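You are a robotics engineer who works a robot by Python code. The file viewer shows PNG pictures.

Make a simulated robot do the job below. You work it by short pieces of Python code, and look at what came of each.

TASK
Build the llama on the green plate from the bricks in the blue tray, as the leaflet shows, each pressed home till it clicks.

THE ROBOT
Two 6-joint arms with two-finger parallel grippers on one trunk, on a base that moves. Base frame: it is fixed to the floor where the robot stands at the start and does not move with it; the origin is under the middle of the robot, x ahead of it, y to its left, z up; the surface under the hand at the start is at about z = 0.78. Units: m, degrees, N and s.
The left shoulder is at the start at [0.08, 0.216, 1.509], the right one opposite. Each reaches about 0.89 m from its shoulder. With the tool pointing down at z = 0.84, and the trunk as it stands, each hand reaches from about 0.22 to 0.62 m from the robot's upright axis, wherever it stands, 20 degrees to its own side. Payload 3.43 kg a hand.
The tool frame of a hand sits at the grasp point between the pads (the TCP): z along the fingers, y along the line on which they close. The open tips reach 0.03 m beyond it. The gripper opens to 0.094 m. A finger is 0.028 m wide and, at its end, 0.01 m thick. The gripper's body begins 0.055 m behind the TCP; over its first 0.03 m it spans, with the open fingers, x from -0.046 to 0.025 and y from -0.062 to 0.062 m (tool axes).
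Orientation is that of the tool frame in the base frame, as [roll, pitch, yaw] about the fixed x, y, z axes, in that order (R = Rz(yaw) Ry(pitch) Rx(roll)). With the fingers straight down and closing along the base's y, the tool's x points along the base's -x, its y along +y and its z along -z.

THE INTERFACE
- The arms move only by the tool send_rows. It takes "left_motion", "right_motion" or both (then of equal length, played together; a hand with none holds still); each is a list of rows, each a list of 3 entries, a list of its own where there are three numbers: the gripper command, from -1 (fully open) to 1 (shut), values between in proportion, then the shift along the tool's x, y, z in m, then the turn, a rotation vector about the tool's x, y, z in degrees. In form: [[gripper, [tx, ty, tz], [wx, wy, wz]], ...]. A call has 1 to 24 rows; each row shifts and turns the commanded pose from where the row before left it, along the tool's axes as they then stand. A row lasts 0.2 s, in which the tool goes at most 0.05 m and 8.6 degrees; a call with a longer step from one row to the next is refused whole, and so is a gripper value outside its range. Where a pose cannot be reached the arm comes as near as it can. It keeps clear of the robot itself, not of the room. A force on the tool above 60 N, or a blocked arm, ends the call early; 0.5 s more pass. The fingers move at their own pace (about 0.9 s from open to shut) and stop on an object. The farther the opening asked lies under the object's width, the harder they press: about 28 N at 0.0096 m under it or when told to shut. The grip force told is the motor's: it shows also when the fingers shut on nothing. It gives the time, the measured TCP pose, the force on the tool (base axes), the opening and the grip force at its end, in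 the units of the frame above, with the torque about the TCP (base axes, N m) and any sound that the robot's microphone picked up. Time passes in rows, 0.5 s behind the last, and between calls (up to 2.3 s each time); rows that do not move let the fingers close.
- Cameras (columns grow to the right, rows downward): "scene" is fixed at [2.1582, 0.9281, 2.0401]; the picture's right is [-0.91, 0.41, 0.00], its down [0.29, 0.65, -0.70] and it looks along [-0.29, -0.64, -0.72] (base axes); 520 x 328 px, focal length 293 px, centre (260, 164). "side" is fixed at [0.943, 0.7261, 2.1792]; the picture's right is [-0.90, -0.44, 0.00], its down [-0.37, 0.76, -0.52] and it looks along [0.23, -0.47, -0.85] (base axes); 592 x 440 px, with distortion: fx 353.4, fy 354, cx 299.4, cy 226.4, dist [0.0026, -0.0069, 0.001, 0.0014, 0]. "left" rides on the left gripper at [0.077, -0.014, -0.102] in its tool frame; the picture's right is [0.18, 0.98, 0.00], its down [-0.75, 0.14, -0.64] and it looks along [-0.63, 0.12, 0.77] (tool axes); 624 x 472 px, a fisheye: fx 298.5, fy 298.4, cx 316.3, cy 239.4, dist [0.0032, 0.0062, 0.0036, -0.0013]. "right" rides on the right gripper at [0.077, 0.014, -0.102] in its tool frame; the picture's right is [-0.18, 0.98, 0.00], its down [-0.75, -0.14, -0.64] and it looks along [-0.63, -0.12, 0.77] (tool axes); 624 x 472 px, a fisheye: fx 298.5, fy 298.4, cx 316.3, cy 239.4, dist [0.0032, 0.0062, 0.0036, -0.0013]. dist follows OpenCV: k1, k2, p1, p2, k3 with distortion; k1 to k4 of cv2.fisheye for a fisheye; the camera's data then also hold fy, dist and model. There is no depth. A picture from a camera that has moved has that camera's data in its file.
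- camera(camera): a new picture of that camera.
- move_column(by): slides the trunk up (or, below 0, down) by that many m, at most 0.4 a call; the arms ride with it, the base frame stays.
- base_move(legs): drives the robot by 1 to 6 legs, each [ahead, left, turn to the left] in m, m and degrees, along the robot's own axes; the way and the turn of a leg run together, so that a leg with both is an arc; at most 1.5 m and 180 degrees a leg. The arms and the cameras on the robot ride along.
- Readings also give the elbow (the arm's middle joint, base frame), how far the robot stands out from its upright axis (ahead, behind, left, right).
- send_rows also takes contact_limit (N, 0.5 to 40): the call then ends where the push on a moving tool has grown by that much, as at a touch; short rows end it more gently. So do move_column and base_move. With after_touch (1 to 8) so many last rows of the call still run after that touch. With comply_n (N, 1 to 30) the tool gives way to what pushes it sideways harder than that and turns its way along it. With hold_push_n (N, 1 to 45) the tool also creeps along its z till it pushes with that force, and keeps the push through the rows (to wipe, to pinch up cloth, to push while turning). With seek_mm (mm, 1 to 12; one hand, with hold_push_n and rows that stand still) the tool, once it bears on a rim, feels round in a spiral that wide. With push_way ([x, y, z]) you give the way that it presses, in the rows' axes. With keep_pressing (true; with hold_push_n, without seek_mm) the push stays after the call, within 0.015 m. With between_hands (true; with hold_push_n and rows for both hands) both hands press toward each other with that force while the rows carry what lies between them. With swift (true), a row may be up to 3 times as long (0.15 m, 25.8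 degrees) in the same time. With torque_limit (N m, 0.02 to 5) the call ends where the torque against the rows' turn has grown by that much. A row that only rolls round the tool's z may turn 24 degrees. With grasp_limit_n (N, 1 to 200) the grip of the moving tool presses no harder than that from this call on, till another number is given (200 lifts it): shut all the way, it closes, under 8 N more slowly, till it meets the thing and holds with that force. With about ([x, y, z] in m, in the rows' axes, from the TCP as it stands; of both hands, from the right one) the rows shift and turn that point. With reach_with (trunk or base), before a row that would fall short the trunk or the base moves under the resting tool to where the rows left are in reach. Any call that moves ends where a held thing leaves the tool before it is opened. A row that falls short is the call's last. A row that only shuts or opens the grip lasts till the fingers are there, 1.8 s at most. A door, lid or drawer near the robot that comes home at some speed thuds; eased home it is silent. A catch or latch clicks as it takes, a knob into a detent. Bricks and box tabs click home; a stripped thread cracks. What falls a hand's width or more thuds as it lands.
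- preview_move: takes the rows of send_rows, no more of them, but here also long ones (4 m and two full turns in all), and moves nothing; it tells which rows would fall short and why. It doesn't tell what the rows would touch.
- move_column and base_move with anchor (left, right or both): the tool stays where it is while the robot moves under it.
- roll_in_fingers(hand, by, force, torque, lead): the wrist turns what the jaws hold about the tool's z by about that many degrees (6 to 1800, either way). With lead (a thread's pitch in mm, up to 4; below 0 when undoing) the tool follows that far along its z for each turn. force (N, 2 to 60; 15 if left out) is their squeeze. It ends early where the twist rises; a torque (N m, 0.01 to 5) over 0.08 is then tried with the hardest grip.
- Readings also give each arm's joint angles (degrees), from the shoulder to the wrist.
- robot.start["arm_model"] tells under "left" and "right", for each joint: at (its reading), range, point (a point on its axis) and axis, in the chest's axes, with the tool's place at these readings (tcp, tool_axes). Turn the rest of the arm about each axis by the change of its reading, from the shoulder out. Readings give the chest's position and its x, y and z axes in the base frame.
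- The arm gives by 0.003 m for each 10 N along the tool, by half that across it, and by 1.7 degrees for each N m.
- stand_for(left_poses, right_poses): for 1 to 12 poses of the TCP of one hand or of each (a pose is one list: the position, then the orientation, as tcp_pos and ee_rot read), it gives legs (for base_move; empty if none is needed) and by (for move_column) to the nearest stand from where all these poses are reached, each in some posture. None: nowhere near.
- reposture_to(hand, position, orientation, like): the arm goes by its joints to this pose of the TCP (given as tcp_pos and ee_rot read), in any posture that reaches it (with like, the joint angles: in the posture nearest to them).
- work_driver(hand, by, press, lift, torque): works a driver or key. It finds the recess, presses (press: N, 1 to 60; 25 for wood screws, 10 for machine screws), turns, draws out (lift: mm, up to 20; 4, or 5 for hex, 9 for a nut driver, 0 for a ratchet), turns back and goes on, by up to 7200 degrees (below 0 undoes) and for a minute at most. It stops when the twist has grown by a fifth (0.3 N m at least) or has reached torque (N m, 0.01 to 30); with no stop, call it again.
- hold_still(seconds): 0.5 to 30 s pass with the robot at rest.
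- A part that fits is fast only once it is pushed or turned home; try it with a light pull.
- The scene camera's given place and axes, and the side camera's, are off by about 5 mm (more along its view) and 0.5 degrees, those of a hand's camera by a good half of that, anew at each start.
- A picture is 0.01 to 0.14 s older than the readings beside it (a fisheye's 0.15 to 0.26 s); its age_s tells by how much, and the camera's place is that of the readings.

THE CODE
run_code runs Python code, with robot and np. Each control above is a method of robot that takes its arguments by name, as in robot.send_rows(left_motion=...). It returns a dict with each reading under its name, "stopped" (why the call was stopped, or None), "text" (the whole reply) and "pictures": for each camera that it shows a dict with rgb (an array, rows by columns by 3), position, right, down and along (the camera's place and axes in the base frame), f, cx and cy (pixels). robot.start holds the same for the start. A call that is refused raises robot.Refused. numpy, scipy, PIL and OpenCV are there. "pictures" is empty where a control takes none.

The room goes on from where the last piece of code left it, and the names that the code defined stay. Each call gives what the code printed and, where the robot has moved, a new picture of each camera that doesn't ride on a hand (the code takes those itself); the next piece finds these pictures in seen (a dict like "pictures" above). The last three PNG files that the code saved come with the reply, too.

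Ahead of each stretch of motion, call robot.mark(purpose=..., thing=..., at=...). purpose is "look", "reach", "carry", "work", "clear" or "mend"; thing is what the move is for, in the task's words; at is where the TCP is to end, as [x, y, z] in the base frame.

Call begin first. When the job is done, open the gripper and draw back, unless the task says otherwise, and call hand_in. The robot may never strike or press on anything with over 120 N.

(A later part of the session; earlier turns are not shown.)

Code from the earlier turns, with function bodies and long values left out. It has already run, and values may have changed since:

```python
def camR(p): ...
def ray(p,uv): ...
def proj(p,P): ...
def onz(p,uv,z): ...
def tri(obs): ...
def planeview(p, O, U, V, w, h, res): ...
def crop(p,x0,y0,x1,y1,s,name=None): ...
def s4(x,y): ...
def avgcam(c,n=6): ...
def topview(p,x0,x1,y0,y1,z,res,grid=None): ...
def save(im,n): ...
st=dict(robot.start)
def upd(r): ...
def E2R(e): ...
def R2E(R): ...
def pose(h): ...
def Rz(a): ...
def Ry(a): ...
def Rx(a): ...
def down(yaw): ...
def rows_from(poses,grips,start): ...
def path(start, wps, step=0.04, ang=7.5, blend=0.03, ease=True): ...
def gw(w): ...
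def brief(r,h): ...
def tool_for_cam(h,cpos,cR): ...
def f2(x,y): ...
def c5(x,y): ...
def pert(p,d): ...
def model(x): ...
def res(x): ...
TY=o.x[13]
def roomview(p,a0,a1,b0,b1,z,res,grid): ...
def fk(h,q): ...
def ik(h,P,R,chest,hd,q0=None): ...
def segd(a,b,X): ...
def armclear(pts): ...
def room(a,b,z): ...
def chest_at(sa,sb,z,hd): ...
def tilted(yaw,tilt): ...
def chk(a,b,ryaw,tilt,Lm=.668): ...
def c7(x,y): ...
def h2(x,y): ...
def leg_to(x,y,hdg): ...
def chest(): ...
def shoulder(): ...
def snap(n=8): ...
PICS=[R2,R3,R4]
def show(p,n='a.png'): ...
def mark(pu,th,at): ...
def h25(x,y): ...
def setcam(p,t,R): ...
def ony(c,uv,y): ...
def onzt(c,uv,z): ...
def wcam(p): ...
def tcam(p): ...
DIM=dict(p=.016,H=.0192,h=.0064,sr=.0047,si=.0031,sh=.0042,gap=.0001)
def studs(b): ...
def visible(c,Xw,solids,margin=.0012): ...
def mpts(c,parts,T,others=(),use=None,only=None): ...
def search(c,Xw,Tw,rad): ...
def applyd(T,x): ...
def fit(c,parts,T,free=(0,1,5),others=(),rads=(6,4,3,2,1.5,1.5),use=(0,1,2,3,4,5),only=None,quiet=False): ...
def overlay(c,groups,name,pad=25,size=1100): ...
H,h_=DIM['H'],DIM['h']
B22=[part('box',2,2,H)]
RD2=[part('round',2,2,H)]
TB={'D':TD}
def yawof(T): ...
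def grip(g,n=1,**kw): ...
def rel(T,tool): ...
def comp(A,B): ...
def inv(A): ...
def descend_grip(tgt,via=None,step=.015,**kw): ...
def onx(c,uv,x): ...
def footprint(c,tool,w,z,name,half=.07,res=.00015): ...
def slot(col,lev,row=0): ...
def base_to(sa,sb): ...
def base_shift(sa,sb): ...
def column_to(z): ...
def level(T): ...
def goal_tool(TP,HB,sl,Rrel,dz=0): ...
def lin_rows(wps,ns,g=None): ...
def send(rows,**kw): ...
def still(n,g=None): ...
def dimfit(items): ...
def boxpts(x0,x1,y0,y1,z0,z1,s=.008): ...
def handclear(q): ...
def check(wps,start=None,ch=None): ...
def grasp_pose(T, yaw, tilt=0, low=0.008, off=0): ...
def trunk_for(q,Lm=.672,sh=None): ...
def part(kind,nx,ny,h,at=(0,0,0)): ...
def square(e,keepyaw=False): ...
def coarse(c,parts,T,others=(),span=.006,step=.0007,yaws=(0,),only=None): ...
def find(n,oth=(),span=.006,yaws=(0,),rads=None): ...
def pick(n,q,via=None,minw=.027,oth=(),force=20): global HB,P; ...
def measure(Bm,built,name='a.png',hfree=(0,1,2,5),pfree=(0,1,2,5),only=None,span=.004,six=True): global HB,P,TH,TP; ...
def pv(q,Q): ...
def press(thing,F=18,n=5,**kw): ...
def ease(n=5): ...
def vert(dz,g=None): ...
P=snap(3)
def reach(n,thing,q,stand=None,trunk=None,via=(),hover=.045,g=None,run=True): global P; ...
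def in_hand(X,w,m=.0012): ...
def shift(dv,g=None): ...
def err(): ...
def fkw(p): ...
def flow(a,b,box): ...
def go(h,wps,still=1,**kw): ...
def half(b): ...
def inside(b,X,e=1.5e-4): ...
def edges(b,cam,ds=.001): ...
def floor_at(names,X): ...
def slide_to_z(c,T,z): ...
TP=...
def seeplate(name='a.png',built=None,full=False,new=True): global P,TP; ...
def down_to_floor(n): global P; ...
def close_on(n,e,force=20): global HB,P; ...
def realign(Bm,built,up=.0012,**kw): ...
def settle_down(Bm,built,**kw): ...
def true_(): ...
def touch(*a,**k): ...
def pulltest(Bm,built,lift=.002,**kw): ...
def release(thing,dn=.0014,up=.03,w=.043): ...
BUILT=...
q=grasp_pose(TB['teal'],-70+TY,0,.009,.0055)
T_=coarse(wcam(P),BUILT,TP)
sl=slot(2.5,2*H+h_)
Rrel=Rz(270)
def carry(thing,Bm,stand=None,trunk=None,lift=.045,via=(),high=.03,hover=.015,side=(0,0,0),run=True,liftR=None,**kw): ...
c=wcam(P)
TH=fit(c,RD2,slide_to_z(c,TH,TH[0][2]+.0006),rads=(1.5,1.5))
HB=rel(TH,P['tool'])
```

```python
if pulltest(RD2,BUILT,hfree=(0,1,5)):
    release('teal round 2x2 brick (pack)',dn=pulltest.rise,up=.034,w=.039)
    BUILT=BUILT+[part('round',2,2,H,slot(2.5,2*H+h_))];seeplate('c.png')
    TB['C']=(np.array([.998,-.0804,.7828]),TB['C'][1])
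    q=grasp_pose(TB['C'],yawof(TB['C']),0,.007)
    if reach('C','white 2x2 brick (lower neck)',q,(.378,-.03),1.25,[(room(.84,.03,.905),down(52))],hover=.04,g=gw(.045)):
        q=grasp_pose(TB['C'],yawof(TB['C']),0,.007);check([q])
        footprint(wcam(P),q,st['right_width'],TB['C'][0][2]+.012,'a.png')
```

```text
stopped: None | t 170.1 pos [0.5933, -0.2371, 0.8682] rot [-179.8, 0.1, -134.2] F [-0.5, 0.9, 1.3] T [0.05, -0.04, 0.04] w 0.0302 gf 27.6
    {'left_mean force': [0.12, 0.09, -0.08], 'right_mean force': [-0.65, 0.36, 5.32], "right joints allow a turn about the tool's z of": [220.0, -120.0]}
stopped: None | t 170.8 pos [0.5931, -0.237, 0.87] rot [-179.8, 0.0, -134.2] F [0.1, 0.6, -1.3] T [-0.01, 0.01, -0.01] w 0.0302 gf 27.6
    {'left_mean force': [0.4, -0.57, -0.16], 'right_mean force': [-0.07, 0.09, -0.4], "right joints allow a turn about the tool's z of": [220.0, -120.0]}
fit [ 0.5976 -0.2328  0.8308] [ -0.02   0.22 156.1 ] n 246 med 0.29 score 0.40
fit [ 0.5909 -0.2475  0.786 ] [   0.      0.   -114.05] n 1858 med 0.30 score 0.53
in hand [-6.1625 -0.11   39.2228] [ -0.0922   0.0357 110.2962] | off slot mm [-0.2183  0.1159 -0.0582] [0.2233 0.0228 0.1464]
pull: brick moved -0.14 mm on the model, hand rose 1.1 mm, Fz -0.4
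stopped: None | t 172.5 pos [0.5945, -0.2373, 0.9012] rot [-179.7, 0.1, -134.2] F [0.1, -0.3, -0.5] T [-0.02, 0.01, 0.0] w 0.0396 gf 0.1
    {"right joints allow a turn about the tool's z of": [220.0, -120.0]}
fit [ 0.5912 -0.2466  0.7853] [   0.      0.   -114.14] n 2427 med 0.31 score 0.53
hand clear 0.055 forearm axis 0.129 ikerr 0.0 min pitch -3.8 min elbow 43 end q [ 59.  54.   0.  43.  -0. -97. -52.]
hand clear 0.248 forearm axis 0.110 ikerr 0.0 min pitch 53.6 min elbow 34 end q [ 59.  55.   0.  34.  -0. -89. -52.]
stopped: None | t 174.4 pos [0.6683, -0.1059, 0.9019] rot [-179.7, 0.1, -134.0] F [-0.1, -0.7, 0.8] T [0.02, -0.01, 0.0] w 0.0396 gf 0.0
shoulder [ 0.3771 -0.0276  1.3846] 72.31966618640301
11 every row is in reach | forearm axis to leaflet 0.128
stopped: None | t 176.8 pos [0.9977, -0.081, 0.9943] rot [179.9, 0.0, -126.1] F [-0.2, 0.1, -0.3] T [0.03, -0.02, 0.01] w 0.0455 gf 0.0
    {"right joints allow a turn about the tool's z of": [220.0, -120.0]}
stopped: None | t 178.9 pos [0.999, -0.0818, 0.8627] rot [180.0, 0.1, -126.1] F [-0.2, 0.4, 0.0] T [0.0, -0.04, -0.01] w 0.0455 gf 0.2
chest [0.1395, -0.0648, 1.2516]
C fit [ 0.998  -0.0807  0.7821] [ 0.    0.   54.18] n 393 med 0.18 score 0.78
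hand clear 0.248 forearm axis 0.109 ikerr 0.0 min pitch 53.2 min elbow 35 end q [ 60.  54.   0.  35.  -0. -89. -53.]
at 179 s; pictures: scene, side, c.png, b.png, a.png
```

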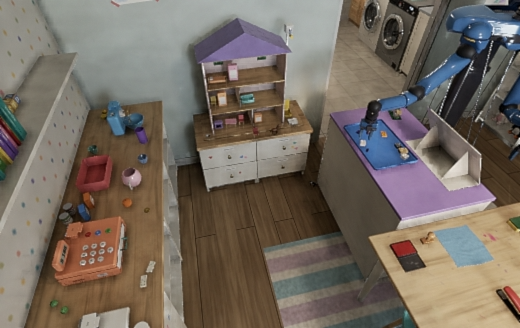

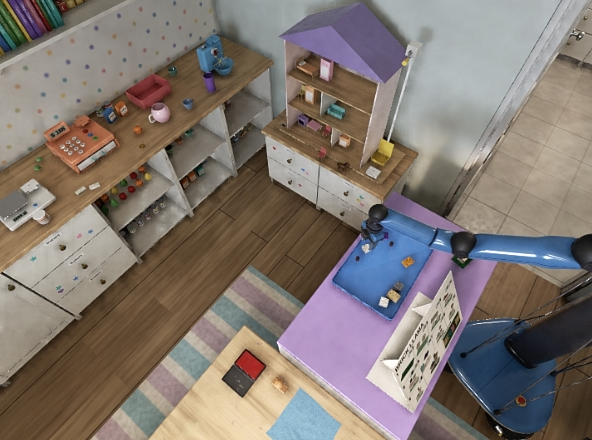

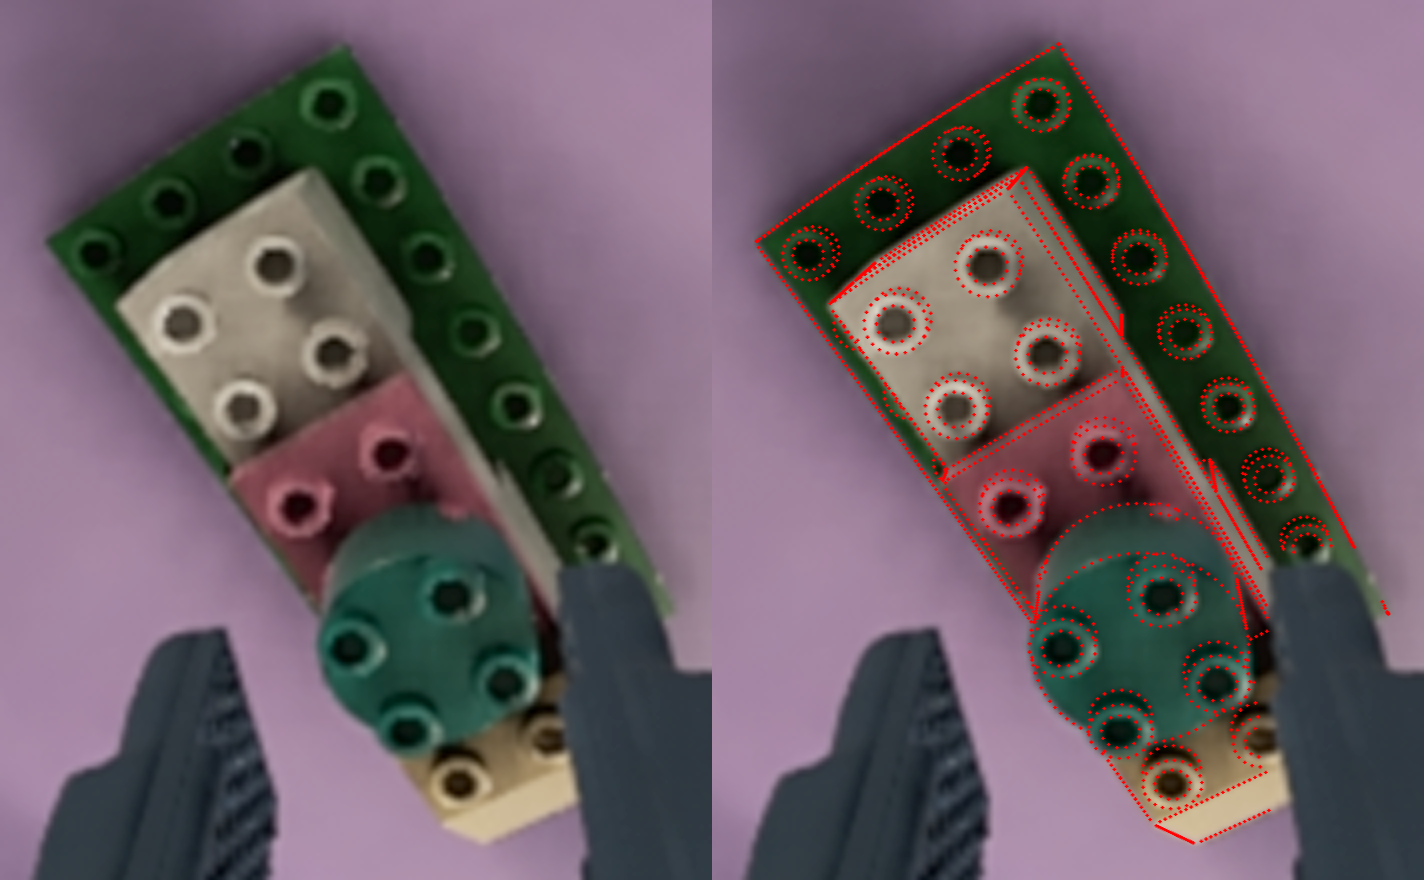

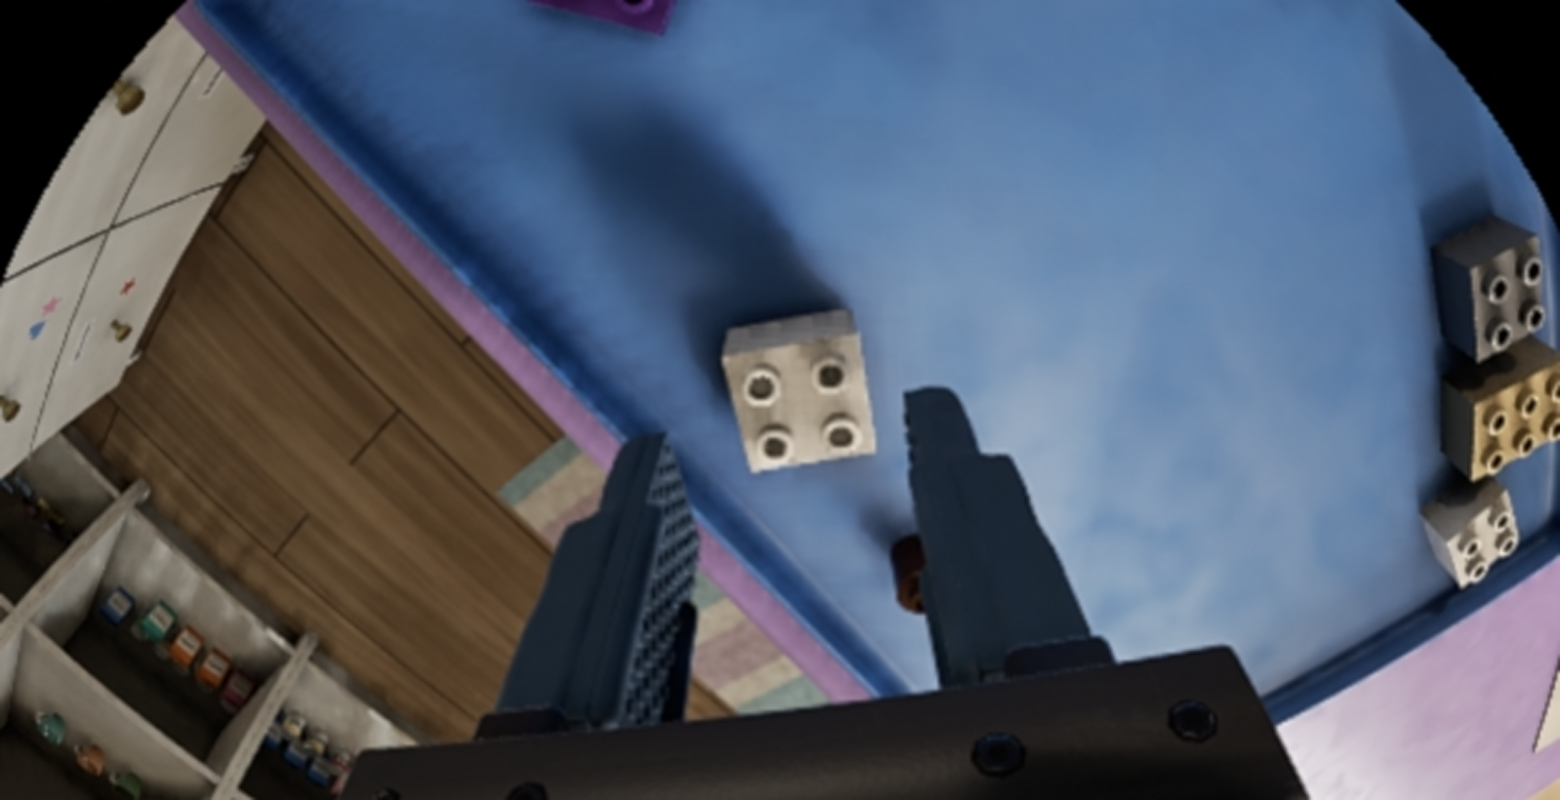

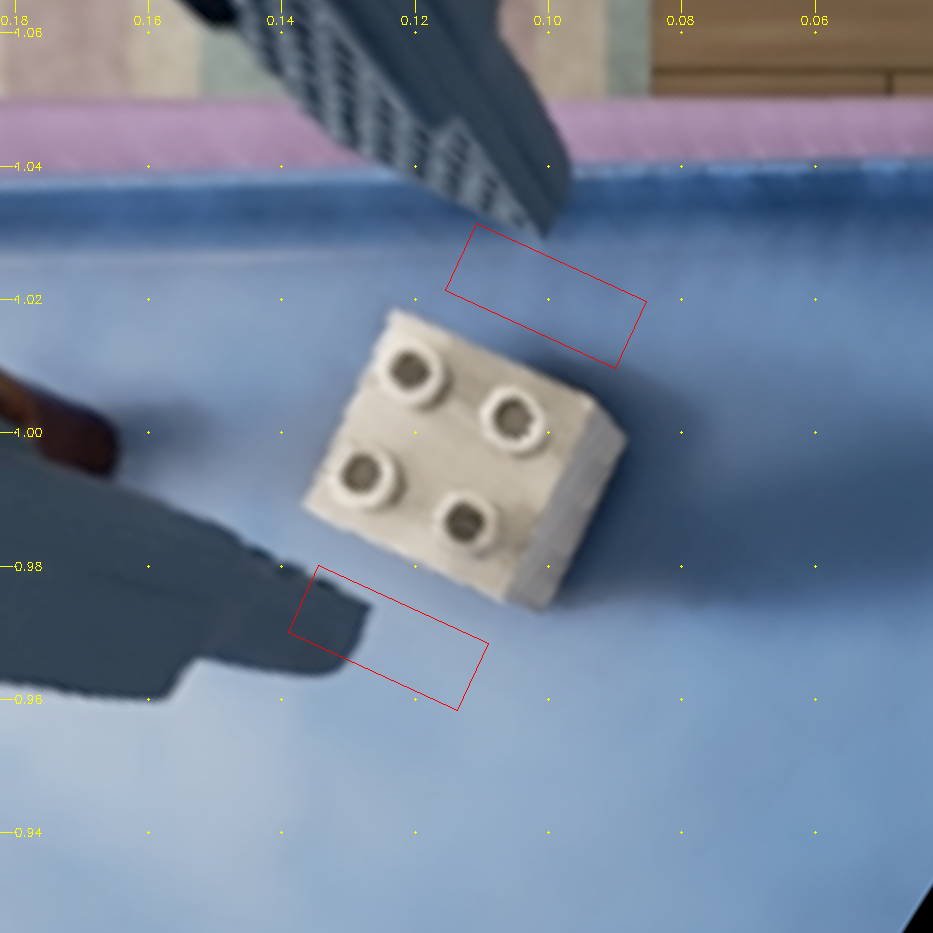

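```python
q=grasp_pose(TB['C'],yawof(TB['C']),0,.0085,.0015)
if go('right',[q],preview=True) and pick('C',q,[(q[0]+[0,0,.022],q[1])]):
    sl=slot(5.5,2*H);Rrel=Rz(180)
    carry('white 2x2 brick (lower neck)',B22,None,1.365,via=[(room(.72,-.155,.888),down(63))],high=.024,hover=.015,side=(.002,0,0))
```

```text
3 every row is in reach | forearm axis to leaflet 0.110
stopped: None | t 181.4 pos [0.9963, -0.0811, 0.8205] rot [179.9, 0.0, -125.6] F [0.8, 0.4, -0.8] T [0.01, -0.03, 0.0] w 0.0455 gf 0.0
    {'left_mean force': [0.29, 0.33, -0.04], 'right_mean force': [-0.37, -0.11, 0.0], "right joints allow a turn about the tool's z of": [220.0, -120.0]}
C fit [ 0.9988 -0.0796  0.783 ] [ 0.    0.   54.18] n 398 med 0.20 score 0.74
between fingers [-2.6751 -1.2099 37.4647]
stopped: None | t 182.6 pos [0.9969, -0.0815, 0.8194] rot [179.9, 0.0, -125.6] F [0.1, 0.3, 1.9] T [0.01, 0.0, -0.01] w 0.0306 gf 19.2
    {'left_mean force': [-0.26, -0.06, -0.09], 'right_mean force': [0.13, -0.11, 0.05], "right joints allow a turn about the tool's z of": [220.0, -120.0]}
fit [ 0.9983 -0.0798  0.7815] [ 0.1   0.   54.06] n 268 med 0.27 score 0.62
in hand [-2.212  -0.2088 37.906 ] [ 0.     -0.0006 -0.3417]
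hand clear 0.173 forearm axis 0.129 ikerr 0.0 min pitch -11.1 min elbow 46 end q [ 102.  -11.    0.  122.   -0. -111. -107.]
hand clear 0.254 forearm axis 0.276 ikerr 0.0 min pitch -12.0 min elbow 118 end q [ 102.  -12.    0.  118.   -0. -106. -107.]
stopped: None | t 184.6 pos [0.9972, -0.0814, 0.9329] rot [179.9, 0.0, -125.6] F [-0.7, -0.7, 0.5] T [0.03, -0.01, -0.02] w 0.0306 gf 18.3
chest [0.1391, -0.0644, 1.3648]
14 every row is in reach | forearm axis to leaflet 0.129
stopped: None | t 188.1 pos [0.5754, -0.2781, 0.8753] rot [-179.7, -0.2, -114.0] F [0.5, 0.4, -0.3] T [-0.02, -0.01, 0.02] w 0.0306 gf 18.5
    {'left_mean force': [0.01, 0.18, -0.31], 'right_mean force': [-0.04, 0.04, -0.16], "right joints allow a turn about the tool's z of": [280.0, -60.0]}
fit [ 0.5766 -0.2765  0.8377] [-0.3   0.2  65.65] n 267 med 0.22 score 0.71
fit [ 0.5765 -0.2766  0.8377] [-0.27  0.45 65.66] n 268 med 0.23 score 0.72
fit [ 0.5918 -0.2465  0.7844] [   0.      0.   -114.09] n 1041 med 0.30 score 0.50
fit [ 0.5918 -0.2466  0.784 ] [   0.03   -0.49 -114.18] n 1039 med 0.30 score 0.52
in hand [-2.0841 -0.198  37.6241] [ 0.     -0.0006 -0.3469] | off slot mm [ 1.5818 -1.6778 14.8661] [ 0.3012 -0.1976 -0.2588]
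at 188 s; pictures: scene, side, a.png
```

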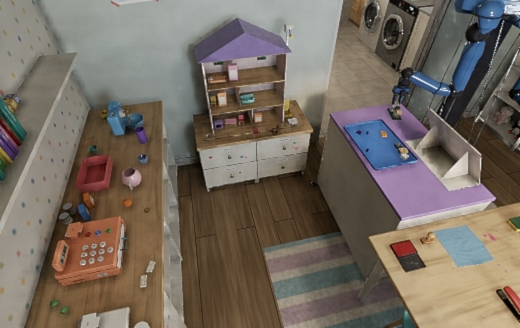

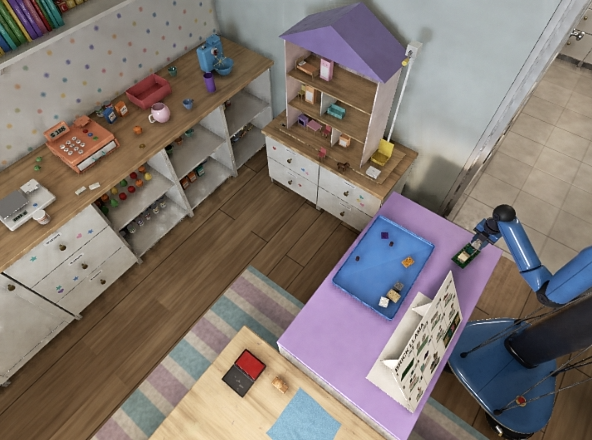

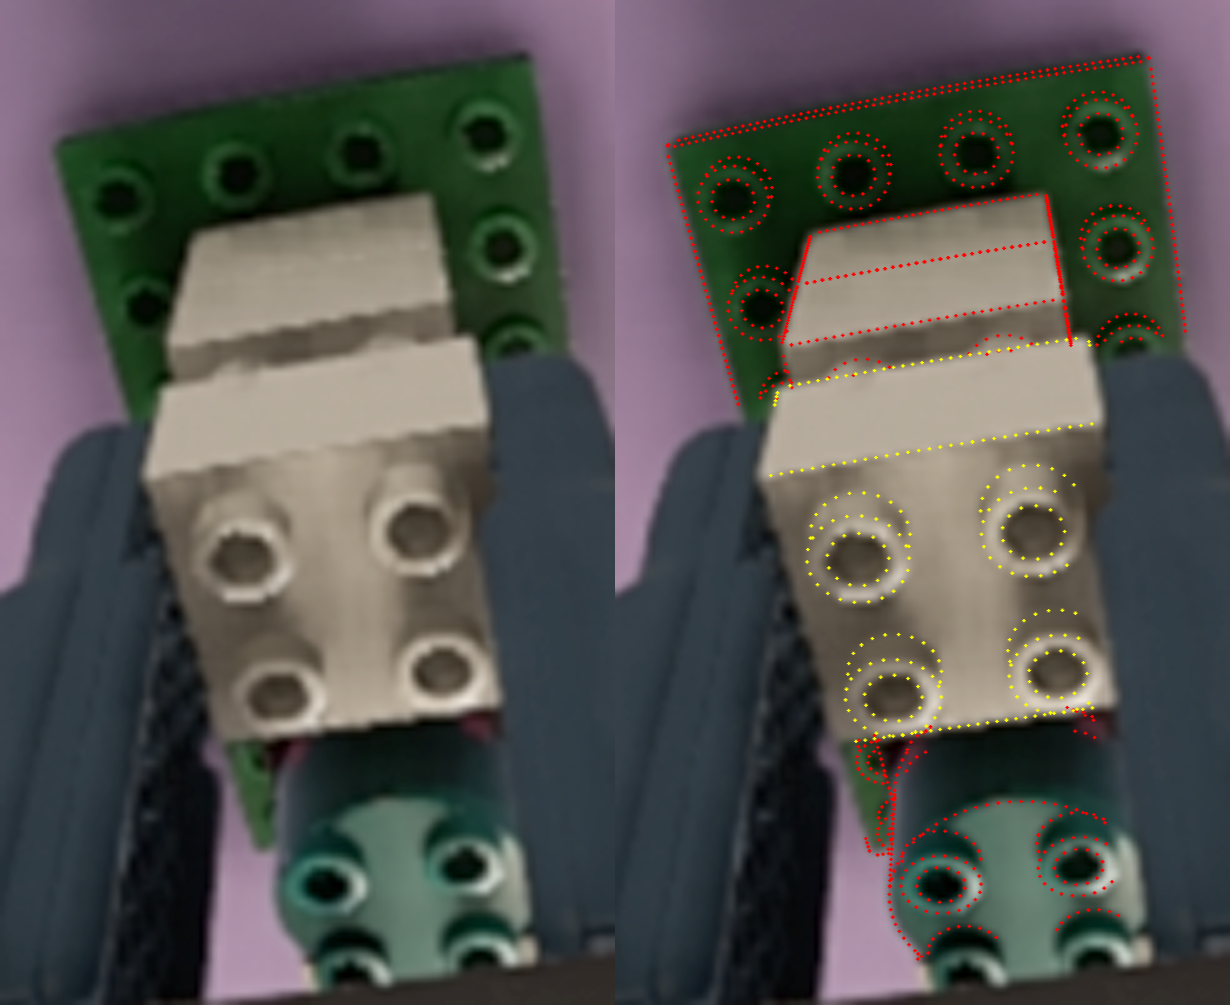

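```python
if touch(B22,BUILT,pre=[(.0005,0,.0095)]):
    r=press('white 2x2 brick (lower neck)',22,5)
    measure(B22,BUILT,span=.002)
```

```text
stopped: stopped in row 9 (right hand): the force on the tool changed by as much as was asked; the commanded pose now lies on the row's line, as far along as the tool got | t 190.4 pos [0.5782, -0.2785, 0.8644] rot [179.7, 0.2, -113.6] F [-1.0, 0.7, 1.3] T [0.0, 0.03, 0.0] w 0.0306 gf 18.6
    {"right joints allow a turn about the tool's z of": [270.0, -60.0], 'stopped in row 9 (right hand)': "the force on the tool changed by as much as was asked; the commanded pose now lies on the row's line, as far along as the tool got"}
fit [ 0.5791 -0.2764  0.8267] [ 0.3  -0.2  66.15] n 268 med 0.22 score 0.71
fit [ 0.5919 -0.2472  0.7848] [   0.      0.   -113.79] n 936 med 0.32 score 0.47
in hand [-2.1454 -0.2178 37.7248] [ 0.0003 -0.0001 -0.255 ] | off slot mm [-0.1033  0.061   3.474 ] [-0.3012  0.1987 -0.0602]
stopped: None | t 191.6 pos [0.5782, -0.2799, 0.8605] rot [180.0, 0.2, -113.7] F [0.0, 0.9, 22.7] T [0.07, 0.06, -0.01] w 0.0304 gf 27.7
    {'left_mean force': [0.05, 0.13, 0.12], 'right_mean force': [-0.03, 0.36, 15.0], "right joints allow a turn about the tool's z of": [280.0, -60.0], 'heard': 'click'}
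fit [ 0.5793 -0.2779  0.8227] [ 0.   -0.2  66.03] n 266 med 0.27 score 0.59
fit [ 0.5791 -0.2782  0.8231] [-0.05  0.25 65.99] n 267 med 0.28 score 0.60
fit [ 0.5921 -0.2488  0.784 ] [   0.      0.   -113.81] n 913 med 0.31 score 0.44
fit [ 0.592  -0.2488  0.7839] [  -0.07   -0.15 -113.8 ] n 918 med 0.31 score 0.44
in hand [-2.1823 -0.2112 37.7592] [ 0.0003 -0.0001 -0.2713] | off slot mm [-0.2137  0.0815  0.3758] [-0.0012  0.2001 -0.1608]
at 192 s; pictures: scene, side, a.png
```

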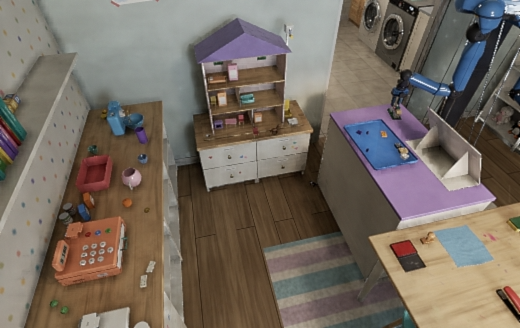

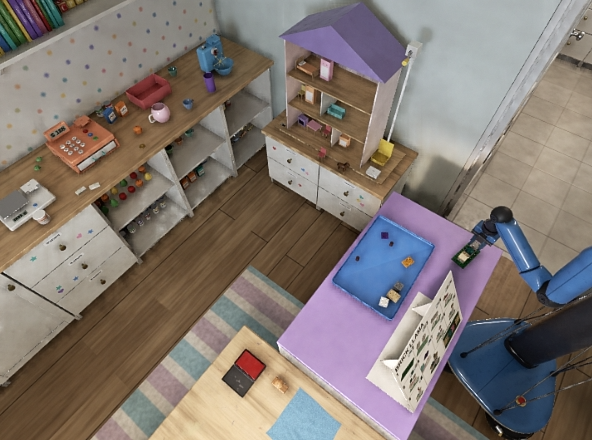

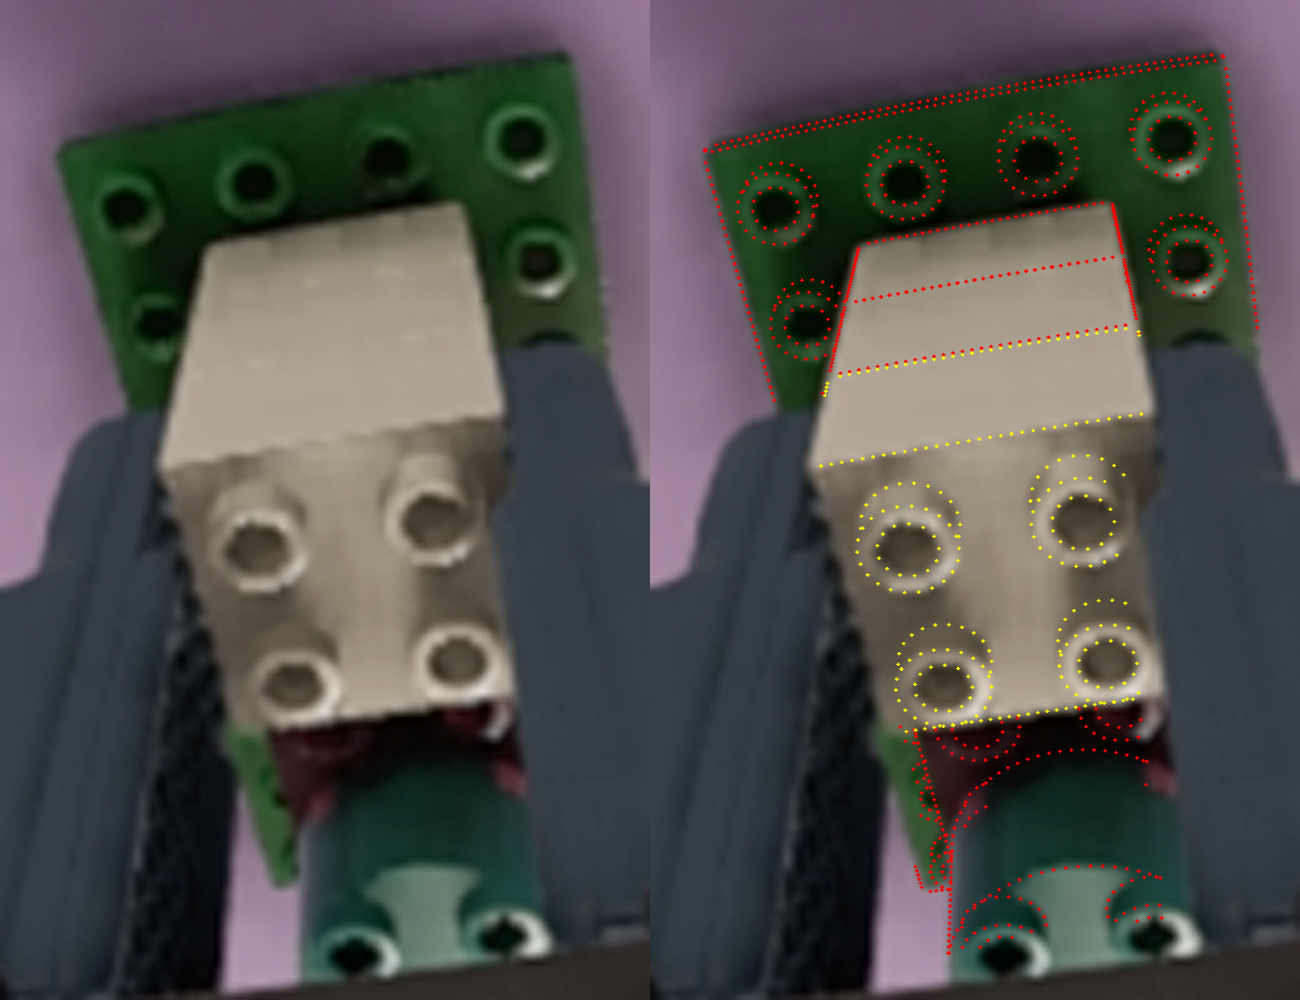

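```python
if pulltest(B22,BUILT):
    release('white 2x2 brick (lower neck)',dn=pulltest.rise,up=.029)
    BUILT=BUILT+[part('box',2,2,H,slot(5.5,2*H))];seeplate('c.png')
    TB['purple']=(np.array([.9468,-.1832,.7828]),Rz(21))
    q=grasp_pose(TB['purple'],21,0,.003)
    if reach('purple','purple 2x2 plate (collar)',q,None,1.335,[(room(.73,-.15,.889),down(52))],hover=.038):
        find('e2')
        q=grasp_pose(TB['purple'],yawof(TB['purple']),0,.002);check([q])
        footprint(wcam(P),q,st['right_width'],TB['purple'][0][2]+.0064,'a.png')
```

```text
stopped: None | t 192.6 pos [0.5783, -0.2799, 0.8607] rot [179.8, 0.2, -113.7] F [0.1, -0.3, 2.1] T [-0.04, -0.04, -0.02] w 0.0304 gf 27.5
    {'left_mean force': [0.12, -0.14, 0.45], 'right_mean force': [-0.29, 0.49, 5.9], "right joints allow a turn about the tool's z of": [270.0, -60.0]}
stopped: None | t 193.3 pos [0.5775, -0.2769, 0.8619] rot [179.7, 0.2, -113.6] F [0.3, 0.1, -0.4] T [0.02, 0.0, 0.01] w 0.0304 gf 27.7
    {'left_mean force': [0.29, -0.15, 0.14], 'right_mean force': [0.28, 0.42, -0.72], "right joints allow a turn about the tool's z of": [280.0, -60.0]}
fit [ 0.5784 -0.2748  0.8242] [ 0.3  -0.2  66.14] n 266 med 0.27 score 0.60
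fit [ 0.5907 -0.2464  0.784 ] [   0.      0.   -113.79] n 928 med 0.54 score 0.30
in hand [-2.1579 -0.2076 37.7177] [ 0.0003 -0.     -0.2583] | off slot mm [-1.0853  0.2084  1.7459] [-0.3012  0.1987 -0.0642]
pull: brick moved 1.37 mm on the model, hand rose 2.1 mm, Fz -0.7
at 193 s; pictures: scene, side, a.png
```

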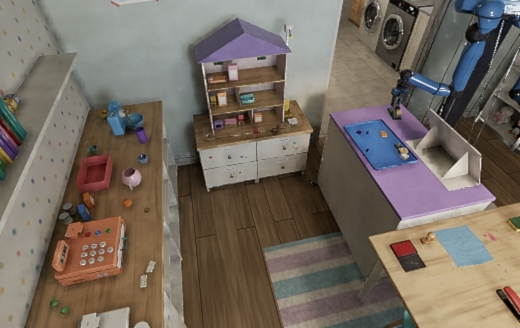

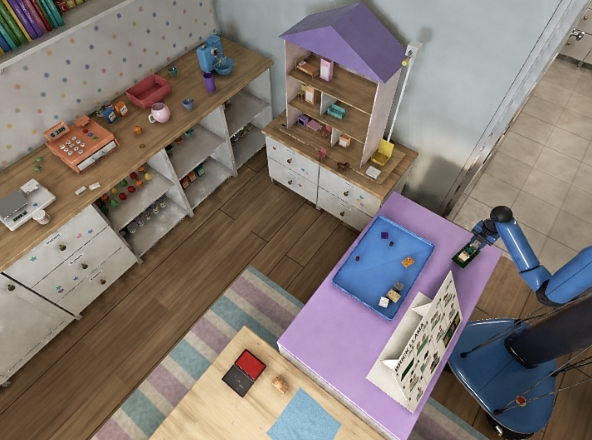

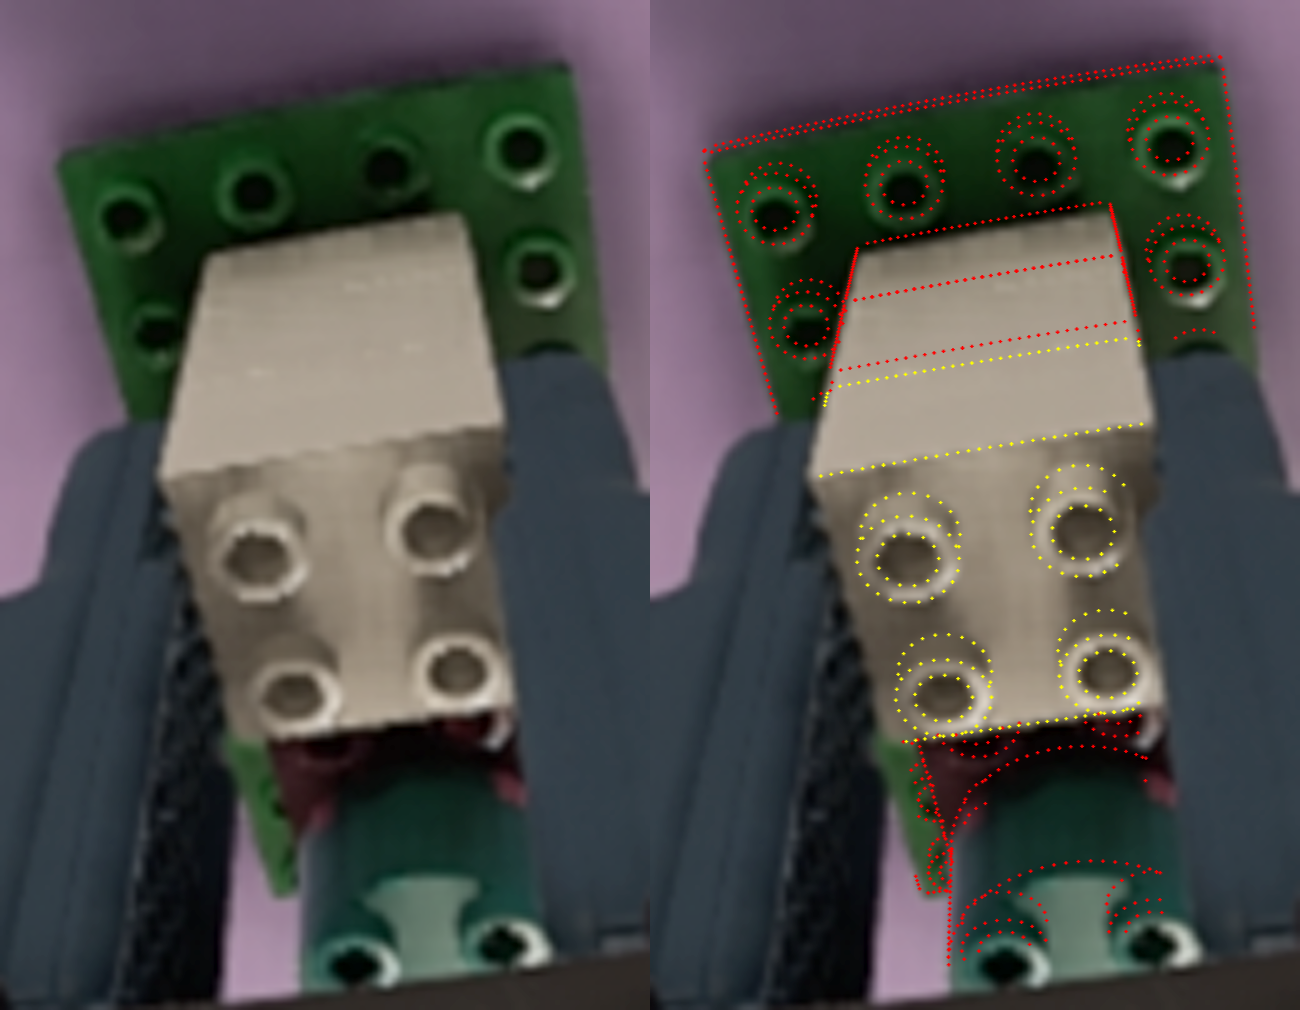

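```python
def model_flow(a,b,T):
    uv=proj(wcam(b),np.array([[.064,-.032,0],[.064,.032,0],[.04,-.032,0],[.04,.032,0]])@T[1].T+T[0]);x0,y0=(uv.min(0)-3).astype(int);x1,y1=(uv.max(0)+3).astype(int)
    return flow(a,b,(x0,max(0,y0),x1,y1))
fl=model_flow(PICS[-2],PICS[-1],TP);print('plate moved in picture, px',fl)
TP=(TH[0]-TP[1]@sl,TP[1]);measure(B22,BUILT,span=.002,six=False)
def pulltest(Bm,built,lift=.002,**kw):
    global TP
    z0=(rel(TH,TP)[0]-sl)[2];Pa=P;e=rel(TP,P['tool'])
    ease(4);zp=fk('right',st['right_joint angles'])[1][2]
    r=send([vert(lift)]+still(2));TP=comp(pose('right'),e)
    measure(Bm,built,six=False,span=.002,**kw);z1=(rel(TH,TP)[0]-sl)[2];up=fkw(P)[0][2]-zp;fl=model_flow(Pa,P,TP)
    pulltest.rise=lift
    print('pull: brick moved %.2f mm on the model, hand rose %.1f mm, Fz %.1f'%((z1-z0)*1000,up*1000,r['right_mean force'][2]),'flow',fl)
    return abs(z1-z0)<.0005 and np.linalg.norm(fl)<.4
if np.linalg.norm(fl)<.2 and (rel(TH,TP)[0]-sl)[2]<.0008:
    release('white 2x2 brick (lower neck)',dn=.002,up=.029)
    BUILT=BUILT+[part('box',2,2,H,slot(5.5,2*H))];seeplate('c.png')
    TB['purple']=(np.array([.9468,-.1832,.7828]),Rz(21))
    q=grasp_pose(TB['purple'],21,0,.003)
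    if reach('purple','purple 2x2 plate (collar)',q,None,1.335,[(room(.73,-.15,.889),down(52))],hover=.038):
        find('e2')
        q=grasp_pose(TB['purple'],yawof(TB['purple']),0,.002);check([q])
        footprint(wcam(P),q,st['right_width'],TB['purple'][0][2]+.0064,'a.png')
```

```text
plate moved in picture, px [-0.0516 -0.217 ]
fit [ 0.5784 -0.2748  0.8242] [ 0.3  -0.2  66.14] n 266 med 0.26 score 0.60
fit [ 0.5912 -0.2456  0.7853] [   0.     0.  -113.9] n 916 med 0.34 score 0.42
in hand [-2.159  -0.2031 37.7205] [ 0.0003 -0.     -0.2626] | off slot mm [-0.0935  0.1311  0.529 ] [-0.3012  0.1987  0.0353]
at 193 s; pictures: a.png
```

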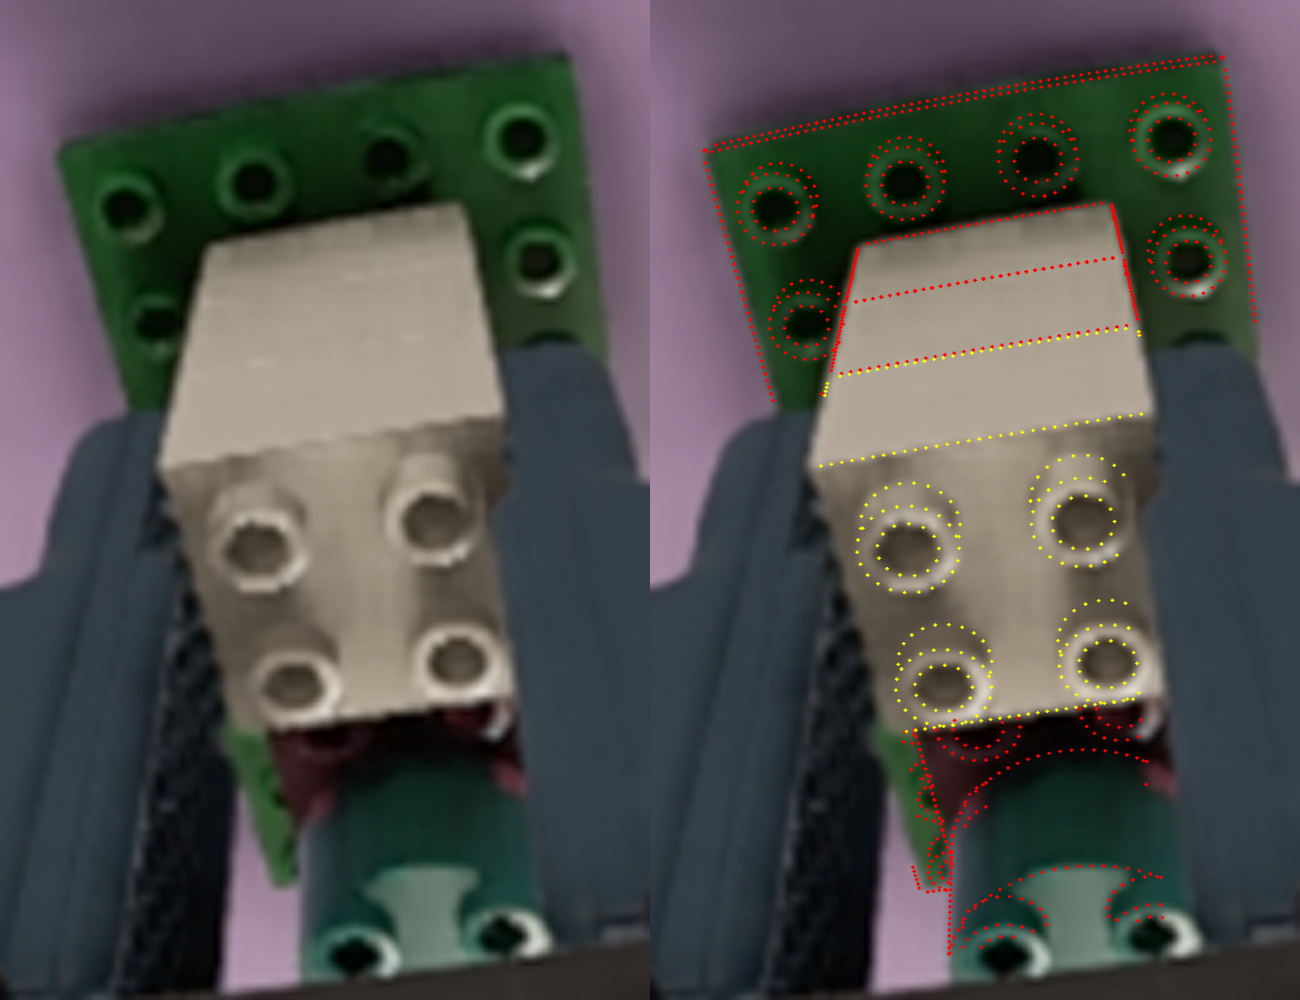

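```python
release('white 2x2 brick (lower neck)',dn=.002,up=.029)
BUILT=BUILT+[part('box',2,2,H,slot(5.5,2*H))];seeplate('c.png')
TB['purple']=(np.array([.9468,-.1832,.7828]),Rz(21))
q=grasp_pose(TB['purple'],21,0,.003)
if reach('purple','purple 2x2 plate (collar)',q,None,1.335,[(room(.73,-.15,.889),down(52))],hover=.038):
    find('e2')
    q=grasp_pose(TB['purple'],yawof(TB['purple']),0,.002);check([q])
    footprint(wcam(P),q,st['right_width'],TB['purple'][0][2]+.0064,'a.png')
```

```text
stopped: None | t 195.1 pos [0.577, -0.2783, 0.8901] rot [179.8, 0.1, -113.5] F [-0.8, -0.6, -0.9] T [0.03, -0.03, 0.01] w 0.0423 gf 0.1
    {"right joints allow a turn about the tool's z of": [270.0, -60.0]}
fit [ 0.591  -0.2488  0.7866] [   0.     0.  -113.8] n 2167 med 0.32 score 0.49
hand clear 0.210 forearm axis 0.165 ikerr 0.0 min pitch -7.7 min elbow 49 end q [ 70.  42.   0.  49.  -0. -91. -29.]
hand clear 0.253 forearm axis 0.162 ikerr 0.0 min pitch 42.2 min elbow 39 end q [ 70.  44.   0.  39.  -0. -83. -29.]
12 every row is in reach | forearm axis to leaflet 0.165
stopped: None | t 197.9 pos [0.9469, -0.184, 0.883] rot [180.0, -0.4, -159.2] F [1.2, 0.5, -0.6] T [-0.02, 0.02, -0.02] w 0.0423 gf 0.1
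    {"right joints allow a turn about the tool's z of": [200.0, -140.0]}
stopped: None | t 198.9 pos [0.9452, -0.1833, 0.8542] rot [180.0, -0.4, -159.2] F [-0.5, 0.3, 1.2] T [0.01, 0.03, 0.03] w 0.0423 gf 0.1
chest [0.1377, -0.0635, 1.335]
purple fit [ 0.9482 -0.1825  0.7794] [ 0.    0.   21.12] n 394 med 0.24 score 0.55
e2 fit [ 0.905  -0.1516  0.787 ] [  0.     0.   -11.06] n 139 med 0.17 score 0.69
hand clear 0.253 forearm axis 0.161 ikerr 0.0 min pitch 42.5 min elbow 36 end q [ 70.  45.   0.  36.  -0. -81. -29.]
at 199 s; pictures: scene, side, c.png, b.png, a.png
```

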